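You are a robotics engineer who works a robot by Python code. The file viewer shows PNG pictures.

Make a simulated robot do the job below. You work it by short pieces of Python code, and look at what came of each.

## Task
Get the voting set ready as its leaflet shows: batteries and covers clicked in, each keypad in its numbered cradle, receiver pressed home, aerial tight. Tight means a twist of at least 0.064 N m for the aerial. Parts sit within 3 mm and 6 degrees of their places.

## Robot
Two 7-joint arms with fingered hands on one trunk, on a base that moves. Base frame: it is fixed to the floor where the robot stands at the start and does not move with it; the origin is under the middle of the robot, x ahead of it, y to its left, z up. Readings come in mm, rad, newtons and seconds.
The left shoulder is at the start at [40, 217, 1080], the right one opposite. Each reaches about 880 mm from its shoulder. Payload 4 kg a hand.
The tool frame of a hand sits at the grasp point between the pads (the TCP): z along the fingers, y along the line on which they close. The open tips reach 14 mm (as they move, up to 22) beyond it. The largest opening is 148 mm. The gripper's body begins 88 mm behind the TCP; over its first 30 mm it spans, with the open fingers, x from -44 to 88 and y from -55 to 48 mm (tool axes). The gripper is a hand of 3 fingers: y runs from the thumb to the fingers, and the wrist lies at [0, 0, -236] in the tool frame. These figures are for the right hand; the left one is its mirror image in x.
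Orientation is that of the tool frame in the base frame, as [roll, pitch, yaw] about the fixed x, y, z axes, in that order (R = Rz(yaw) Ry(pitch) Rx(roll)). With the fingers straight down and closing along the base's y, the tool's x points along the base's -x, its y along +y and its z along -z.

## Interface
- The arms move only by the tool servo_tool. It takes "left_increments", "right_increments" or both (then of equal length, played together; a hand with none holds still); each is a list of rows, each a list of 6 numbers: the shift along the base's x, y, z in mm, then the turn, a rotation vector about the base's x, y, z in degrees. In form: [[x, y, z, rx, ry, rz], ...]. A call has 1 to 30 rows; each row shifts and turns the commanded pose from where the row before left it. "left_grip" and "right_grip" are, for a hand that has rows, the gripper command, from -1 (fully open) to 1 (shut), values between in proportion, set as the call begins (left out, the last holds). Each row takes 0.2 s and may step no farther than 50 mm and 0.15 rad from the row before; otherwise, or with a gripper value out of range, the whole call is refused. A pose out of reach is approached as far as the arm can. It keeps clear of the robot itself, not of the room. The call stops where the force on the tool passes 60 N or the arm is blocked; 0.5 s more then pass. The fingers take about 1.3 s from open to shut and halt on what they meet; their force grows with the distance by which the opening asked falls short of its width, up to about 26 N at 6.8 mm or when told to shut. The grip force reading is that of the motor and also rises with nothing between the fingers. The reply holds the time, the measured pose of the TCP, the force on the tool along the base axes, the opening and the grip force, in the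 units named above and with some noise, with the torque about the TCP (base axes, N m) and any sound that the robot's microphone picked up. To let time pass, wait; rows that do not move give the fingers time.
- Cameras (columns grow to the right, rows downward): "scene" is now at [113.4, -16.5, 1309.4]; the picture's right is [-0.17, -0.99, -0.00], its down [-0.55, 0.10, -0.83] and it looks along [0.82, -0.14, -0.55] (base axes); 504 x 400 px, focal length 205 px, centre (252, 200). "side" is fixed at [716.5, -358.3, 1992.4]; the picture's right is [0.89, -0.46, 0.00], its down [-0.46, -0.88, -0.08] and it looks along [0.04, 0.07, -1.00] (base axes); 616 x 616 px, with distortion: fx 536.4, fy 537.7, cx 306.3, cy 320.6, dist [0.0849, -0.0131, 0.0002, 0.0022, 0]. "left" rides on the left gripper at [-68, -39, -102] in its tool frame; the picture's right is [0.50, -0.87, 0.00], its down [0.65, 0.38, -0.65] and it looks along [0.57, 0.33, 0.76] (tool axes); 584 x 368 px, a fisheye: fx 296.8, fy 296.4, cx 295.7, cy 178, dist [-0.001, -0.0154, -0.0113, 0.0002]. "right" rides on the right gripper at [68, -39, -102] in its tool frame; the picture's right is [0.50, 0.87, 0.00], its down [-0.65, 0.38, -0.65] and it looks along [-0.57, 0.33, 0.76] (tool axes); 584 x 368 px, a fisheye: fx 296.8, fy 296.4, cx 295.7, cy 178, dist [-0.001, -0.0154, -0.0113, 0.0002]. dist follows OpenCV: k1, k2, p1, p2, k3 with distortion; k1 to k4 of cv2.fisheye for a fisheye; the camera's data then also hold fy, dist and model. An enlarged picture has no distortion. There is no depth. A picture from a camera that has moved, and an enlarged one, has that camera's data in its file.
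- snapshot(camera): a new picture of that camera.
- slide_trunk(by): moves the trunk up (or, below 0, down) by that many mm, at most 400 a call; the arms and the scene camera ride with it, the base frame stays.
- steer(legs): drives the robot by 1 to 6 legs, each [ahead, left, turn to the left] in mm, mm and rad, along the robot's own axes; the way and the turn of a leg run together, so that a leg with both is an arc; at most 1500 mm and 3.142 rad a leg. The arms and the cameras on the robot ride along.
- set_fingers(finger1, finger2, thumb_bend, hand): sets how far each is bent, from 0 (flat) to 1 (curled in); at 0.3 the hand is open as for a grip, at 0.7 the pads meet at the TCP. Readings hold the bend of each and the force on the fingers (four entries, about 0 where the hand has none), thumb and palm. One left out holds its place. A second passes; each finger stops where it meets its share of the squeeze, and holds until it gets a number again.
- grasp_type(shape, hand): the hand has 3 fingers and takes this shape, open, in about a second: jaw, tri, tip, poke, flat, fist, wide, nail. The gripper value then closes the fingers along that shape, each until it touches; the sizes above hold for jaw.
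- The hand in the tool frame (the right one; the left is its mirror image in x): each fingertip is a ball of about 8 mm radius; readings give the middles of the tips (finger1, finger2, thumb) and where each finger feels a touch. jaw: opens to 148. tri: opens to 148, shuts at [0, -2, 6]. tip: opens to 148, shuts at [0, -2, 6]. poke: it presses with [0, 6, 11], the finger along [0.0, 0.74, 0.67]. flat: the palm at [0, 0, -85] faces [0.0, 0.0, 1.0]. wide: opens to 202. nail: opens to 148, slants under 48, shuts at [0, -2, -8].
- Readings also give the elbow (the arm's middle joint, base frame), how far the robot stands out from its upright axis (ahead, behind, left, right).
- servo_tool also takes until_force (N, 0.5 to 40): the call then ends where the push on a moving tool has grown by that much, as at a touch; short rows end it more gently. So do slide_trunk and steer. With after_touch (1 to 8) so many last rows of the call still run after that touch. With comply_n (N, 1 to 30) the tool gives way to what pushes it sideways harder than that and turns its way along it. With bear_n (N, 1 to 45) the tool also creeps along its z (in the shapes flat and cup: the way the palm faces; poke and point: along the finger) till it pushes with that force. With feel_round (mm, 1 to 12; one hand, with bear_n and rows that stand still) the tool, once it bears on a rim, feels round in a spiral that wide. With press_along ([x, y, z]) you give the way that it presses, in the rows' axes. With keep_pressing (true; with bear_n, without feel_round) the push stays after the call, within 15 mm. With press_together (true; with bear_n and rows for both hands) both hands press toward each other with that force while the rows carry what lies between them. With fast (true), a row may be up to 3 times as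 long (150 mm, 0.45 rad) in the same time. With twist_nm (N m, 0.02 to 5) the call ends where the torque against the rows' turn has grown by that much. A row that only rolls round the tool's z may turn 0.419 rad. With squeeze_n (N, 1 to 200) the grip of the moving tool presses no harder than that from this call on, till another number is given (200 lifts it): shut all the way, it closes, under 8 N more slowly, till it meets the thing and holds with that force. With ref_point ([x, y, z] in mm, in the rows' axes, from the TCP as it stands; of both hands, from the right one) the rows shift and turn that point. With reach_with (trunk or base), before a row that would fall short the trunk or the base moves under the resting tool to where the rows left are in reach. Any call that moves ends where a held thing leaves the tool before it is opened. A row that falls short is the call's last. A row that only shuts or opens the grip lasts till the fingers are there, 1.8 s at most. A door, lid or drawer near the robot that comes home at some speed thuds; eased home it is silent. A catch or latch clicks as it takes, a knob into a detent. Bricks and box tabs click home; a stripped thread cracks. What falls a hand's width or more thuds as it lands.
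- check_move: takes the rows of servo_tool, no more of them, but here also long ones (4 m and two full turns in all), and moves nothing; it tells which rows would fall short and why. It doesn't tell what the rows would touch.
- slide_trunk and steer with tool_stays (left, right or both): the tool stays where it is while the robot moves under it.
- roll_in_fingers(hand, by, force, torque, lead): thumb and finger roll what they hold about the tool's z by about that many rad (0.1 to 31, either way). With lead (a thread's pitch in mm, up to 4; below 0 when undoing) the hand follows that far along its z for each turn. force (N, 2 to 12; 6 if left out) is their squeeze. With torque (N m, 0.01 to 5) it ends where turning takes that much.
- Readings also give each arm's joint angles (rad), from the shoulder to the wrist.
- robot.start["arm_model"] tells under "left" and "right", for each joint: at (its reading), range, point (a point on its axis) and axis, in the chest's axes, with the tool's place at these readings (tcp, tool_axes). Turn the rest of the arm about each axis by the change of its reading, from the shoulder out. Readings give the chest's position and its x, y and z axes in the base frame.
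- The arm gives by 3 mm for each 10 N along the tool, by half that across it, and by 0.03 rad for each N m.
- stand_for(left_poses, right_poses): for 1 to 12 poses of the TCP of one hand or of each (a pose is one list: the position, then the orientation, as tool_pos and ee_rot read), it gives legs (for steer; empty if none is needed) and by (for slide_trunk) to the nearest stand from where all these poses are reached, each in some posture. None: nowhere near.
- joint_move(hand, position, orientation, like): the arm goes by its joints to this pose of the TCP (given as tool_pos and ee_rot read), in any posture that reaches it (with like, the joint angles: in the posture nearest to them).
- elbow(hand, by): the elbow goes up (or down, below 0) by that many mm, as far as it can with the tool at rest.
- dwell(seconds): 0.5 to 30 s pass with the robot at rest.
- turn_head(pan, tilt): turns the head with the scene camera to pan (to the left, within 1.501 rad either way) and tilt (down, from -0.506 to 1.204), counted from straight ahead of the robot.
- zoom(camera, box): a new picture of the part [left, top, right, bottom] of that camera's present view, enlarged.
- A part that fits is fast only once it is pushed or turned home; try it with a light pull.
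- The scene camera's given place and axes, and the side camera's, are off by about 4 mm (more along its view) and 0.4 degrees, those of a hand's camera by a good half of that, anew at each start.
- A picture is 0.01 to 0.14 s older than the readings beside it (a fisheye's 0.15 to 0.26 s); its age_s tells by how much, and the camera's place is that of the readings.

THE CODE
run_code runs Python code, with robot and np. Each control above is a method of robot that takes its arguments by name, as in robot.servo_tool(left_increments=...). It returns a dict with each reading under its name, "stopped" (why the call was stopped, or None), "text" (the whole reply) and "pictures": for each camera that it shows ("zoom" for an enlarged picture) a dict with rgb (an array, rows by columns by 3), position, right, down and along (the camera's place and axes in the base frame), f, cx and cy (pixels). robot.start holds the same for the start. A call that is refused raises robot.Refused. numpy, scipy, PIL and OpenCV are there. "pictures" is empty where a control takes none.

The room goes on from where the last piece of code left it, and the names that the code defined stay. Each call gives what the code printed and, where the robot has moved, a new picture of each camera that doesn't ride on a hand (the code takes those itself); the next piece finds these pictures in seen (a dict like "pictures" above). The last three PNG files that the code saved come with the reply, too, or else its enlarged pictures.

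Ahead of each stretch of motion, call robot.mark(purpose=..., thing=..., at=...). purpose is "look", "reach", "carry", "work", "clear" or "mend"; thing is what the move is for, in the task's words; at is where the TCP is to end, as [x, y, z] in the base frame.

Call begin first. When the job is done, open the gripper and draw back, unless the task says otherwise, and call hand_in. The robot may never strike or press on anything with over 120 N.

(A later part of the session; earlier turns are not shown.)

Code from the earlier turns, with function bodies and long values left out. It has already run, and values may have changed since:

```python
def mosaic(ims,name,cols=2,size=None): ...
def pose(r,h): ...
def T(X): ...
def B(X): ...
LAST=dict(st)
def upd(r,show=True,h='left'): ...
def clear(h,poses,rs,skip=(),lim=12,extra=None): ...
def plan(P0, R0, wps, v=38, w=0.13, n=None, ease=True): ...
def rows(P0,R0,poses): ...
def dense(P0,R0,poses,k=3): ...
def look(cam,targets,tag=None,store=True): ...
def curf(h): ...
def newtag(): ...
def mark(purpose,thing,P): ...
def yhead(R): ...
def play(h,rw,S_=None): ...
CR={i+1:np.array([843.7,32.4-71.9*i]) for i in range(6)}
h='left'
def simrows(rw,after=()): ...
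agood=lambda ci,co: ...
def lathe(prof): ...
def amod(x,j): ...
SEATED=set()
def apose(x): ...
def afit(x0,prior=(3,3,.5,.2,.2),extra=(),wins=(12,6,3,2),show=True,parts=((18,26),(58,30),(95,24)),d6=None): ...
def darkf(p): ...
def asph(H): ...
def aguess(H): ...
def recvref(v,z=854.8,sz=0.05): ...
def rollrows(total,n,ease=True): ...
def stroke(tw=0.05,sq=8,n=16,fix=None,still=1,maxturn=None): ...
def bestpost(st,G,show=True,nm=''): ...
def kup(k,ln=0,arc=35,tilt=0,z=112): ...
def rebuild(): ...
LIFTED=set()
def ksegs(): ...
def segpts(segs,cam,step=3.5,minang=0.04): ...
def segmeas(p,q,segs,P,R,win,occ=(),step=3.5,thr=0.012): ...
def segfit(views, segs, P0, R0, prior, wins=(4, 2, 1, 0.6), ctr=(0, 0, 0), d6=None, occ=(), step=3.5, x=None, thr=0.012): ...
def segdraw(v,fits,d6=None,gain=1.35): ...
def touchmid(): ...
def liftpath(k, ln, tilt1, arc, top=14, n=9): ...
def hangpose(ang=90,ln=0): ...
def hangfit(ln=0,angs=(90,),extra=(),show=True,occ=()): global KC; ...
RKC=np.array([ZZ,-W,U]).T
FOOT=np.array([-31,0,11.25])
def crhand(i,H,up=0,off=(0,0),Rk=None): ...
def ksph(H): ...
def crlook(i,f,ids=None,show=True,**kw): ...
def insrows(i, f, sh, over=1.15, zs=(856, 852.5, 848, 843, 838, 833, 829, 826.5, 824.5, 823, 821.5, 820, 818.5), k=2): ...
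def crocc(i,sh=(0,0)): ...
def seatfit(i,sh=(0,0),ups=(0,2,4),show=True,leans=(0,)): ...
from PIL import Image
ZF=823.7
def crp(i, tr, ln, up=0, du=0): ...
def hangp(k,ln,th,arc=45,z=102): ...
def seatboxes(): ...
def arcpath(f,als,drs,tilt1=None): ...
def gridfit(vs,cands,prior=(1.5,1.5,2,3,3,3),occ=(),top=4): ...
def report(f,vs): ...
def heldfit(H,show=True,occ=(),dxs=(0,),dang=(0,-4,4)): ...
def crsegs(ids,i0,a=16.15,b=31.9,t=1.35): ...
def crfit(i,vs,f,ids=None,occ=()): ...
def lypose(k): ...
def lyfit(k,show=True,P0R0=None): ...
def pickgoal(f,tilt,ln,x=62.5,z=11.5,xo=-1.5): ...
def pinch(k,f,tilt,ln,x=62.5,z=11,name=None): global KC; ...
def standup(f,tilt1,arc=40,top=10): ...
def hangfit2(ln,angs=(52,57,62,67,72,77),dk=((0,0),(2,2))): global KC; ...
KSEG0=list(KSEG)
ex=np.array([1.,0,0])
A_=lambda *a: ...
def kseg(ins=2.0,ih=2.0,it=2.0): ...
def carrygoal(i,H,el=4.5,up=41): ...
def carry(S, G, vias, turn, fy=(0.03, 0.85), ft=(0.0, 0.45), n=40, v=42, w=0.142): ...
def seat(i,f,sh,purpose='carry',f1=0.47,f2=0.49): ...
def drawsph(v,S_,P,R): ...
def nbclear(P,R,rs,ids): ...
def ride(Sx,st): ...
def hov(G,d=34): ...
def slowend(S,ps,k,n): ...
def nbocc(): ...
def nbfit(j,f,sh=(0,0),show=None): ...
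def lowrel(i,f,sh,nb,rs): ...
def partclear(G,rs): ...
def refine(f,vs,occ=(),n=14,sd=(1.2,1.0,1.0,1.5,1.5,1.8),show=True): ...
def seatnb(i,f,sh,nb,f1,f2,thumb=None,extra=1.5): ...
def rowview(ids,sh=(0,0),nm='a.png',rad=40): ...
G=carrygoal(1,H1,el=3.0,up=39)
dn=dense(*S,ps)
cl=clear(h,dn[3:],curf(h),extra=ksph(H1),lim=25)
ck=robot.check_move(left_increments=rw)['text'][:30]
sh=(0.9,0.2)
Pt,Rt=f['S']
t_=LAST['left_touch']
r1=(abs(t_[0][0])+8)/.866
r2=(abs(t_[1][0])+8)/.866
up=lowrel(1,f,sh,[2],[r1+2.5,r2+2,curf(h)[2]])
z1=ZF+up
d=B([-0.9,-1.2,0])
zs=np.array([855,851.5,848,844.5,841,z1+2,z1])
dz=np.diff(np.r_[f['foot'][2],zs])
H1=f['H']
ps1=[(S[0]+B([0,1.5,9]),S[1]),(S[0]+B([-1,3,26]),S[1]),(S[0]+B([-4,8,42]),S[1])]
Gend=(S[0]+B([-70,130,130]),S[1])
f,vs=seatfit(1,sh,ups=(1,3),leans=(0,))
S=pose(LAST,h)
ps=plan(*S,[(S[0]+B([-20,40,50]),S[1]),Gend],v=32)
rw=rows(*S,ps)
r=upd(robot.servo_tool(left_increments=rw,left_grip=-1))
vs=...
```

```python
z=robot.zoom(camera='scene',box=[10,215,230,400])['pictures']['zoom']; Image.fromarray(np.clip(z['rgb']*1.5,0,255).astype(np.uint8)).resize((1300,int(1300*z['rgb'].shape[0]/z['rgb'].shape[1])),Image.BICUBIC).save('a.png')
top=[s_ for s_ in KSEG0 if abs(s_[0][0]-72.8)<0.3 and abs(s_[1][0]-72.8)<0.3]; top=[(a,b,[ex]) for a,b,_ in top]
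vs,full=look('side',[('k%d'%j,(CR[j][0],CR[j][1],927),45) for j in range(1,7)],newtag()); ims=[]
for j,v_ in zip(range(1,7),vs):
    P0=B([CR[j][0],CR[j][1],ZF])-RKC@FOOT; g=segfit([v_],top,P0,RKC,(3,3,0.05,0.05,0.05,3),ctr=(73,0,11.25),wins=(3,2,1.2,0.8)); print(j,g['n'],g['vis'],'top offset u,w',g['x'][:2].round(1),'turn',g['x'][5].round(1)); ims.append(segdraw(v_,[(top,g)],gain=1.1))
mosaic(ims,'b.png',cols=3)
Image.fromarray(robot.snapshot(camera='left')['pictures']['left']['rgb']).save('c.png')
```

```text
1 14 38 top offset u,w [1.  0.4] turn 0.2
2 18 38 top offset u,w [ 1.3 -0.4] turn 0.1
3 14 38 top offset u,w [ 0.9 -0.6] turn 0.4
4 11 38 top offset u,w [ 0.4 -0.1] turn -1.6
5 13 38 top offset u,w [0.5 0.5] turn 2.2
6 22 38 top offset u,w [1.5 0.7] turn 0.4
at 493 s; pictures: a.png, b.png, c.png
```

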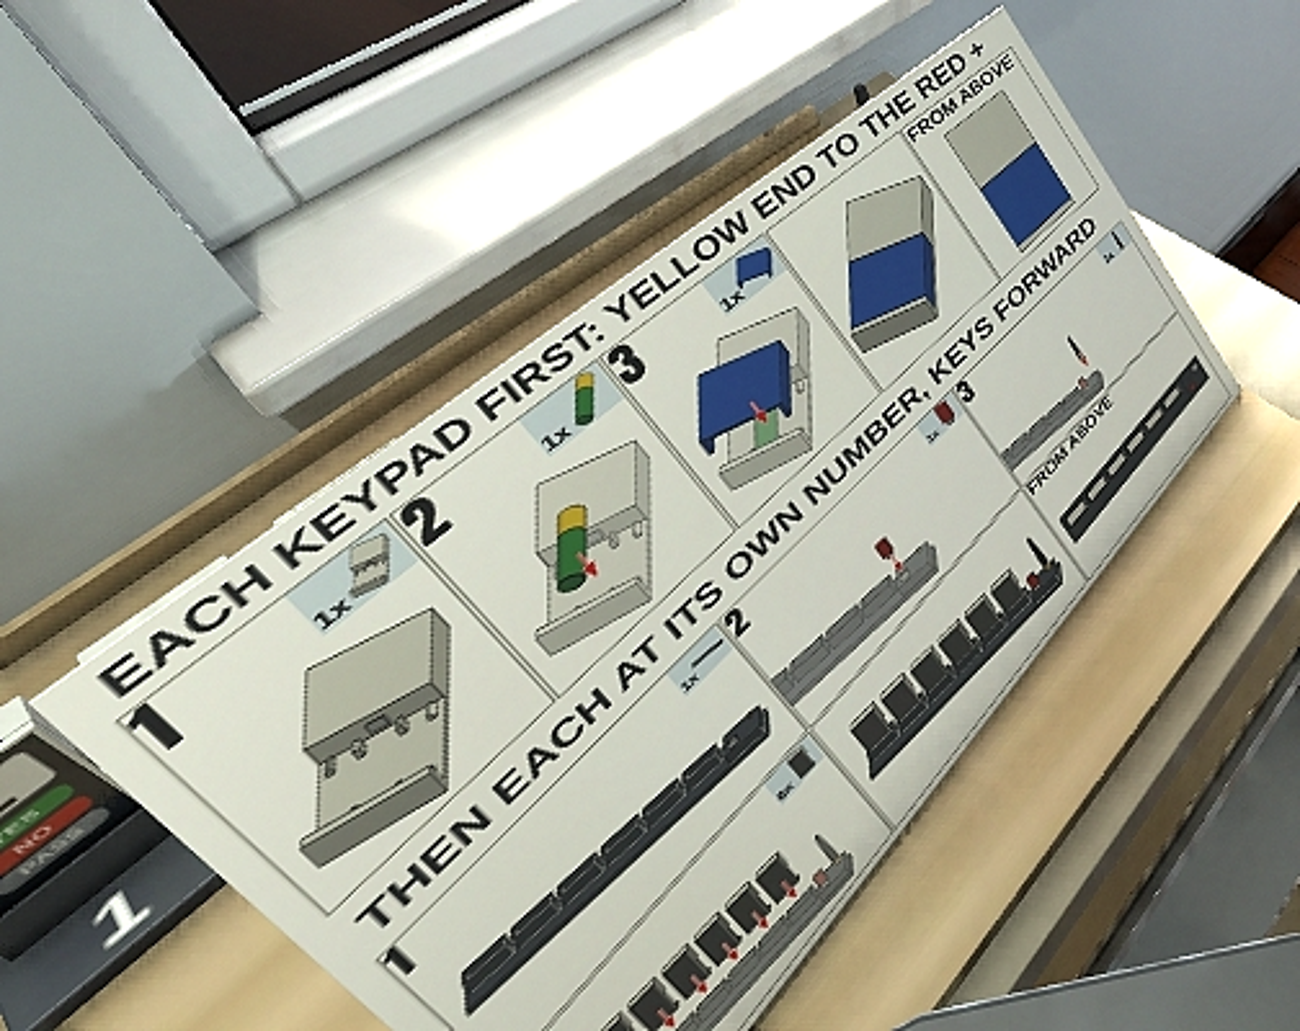

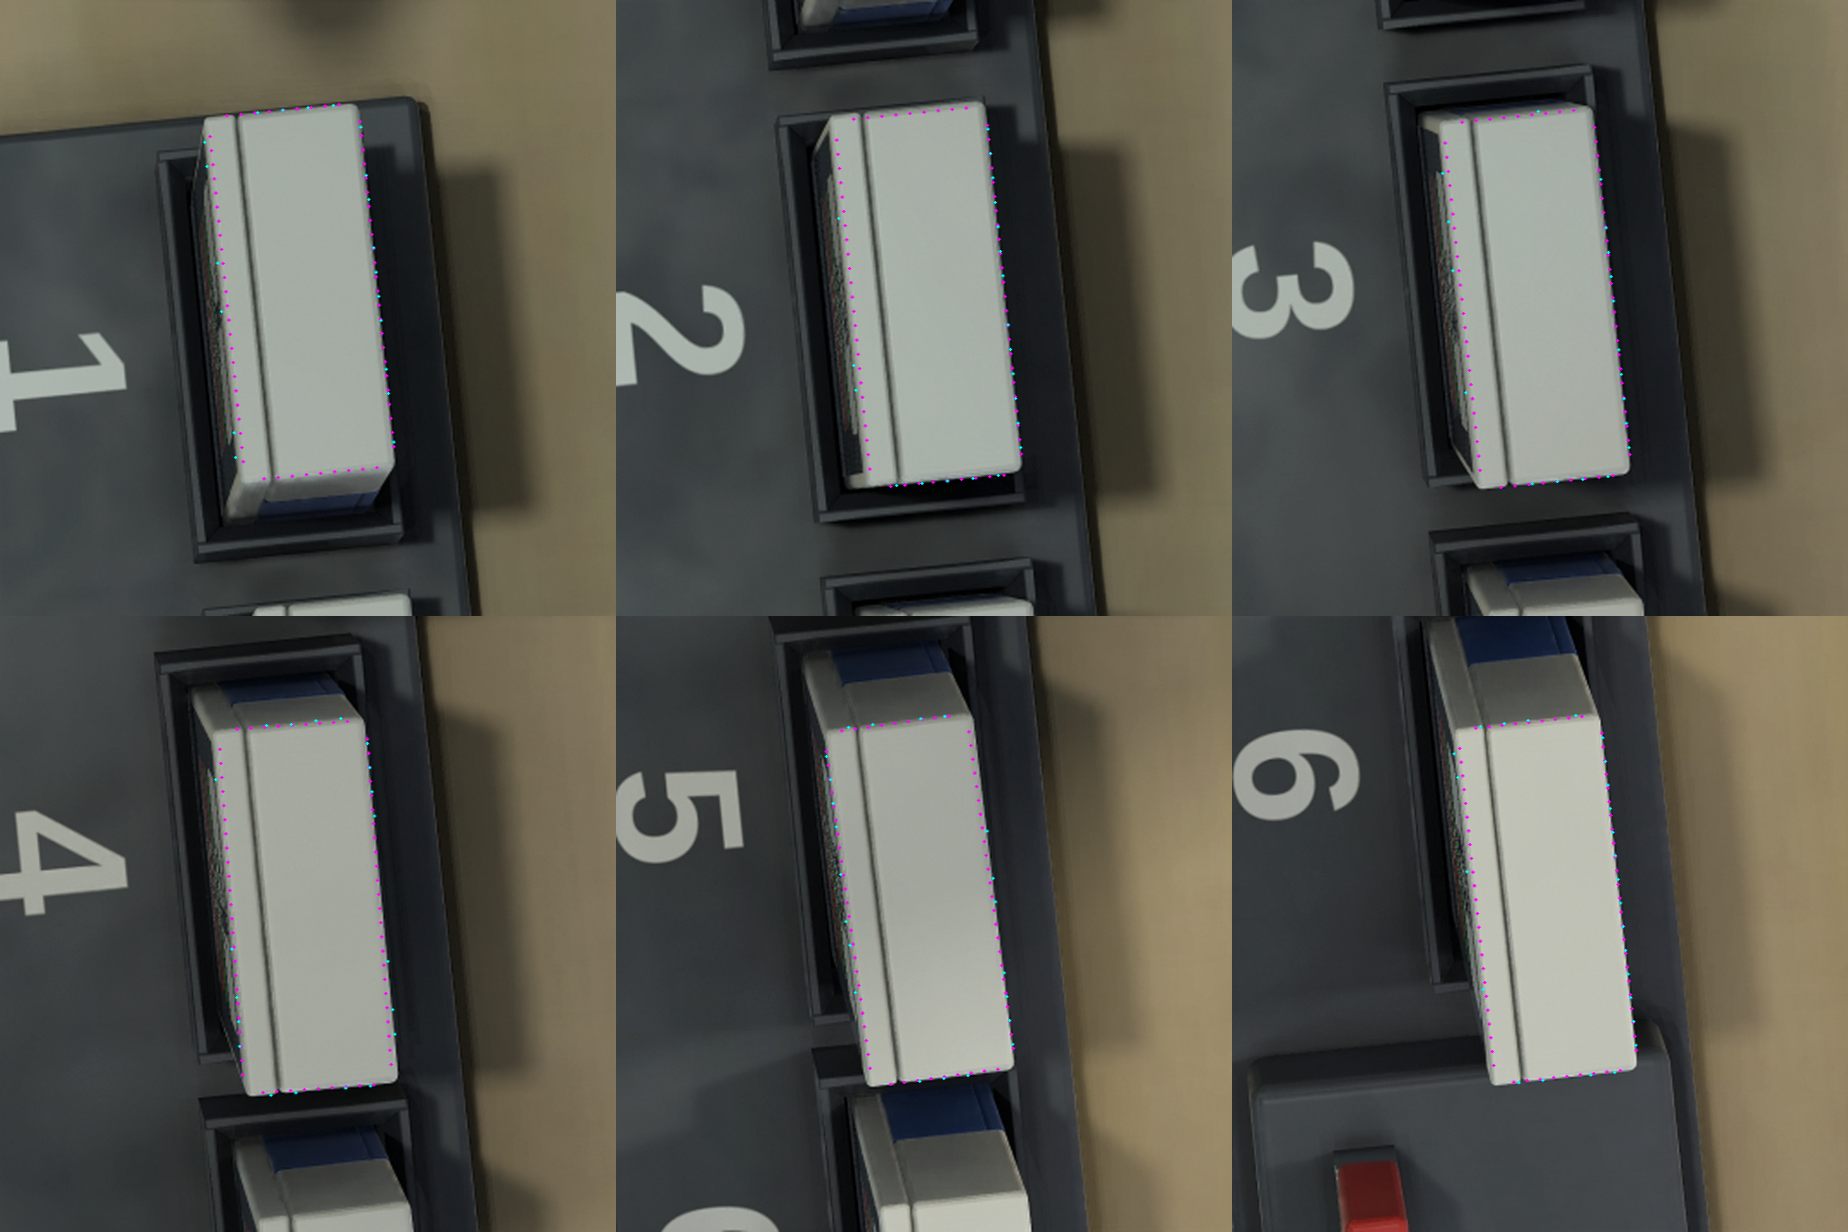

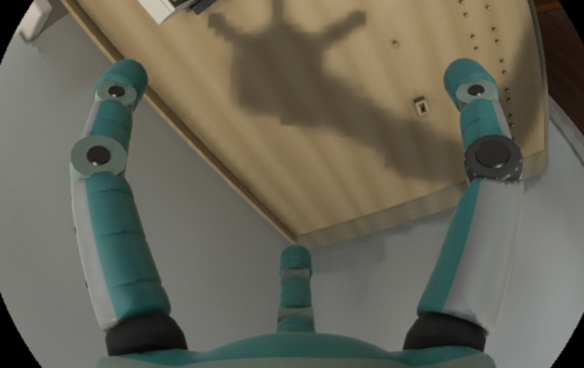

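Request:
hand_in()

```text
Handed in.
```

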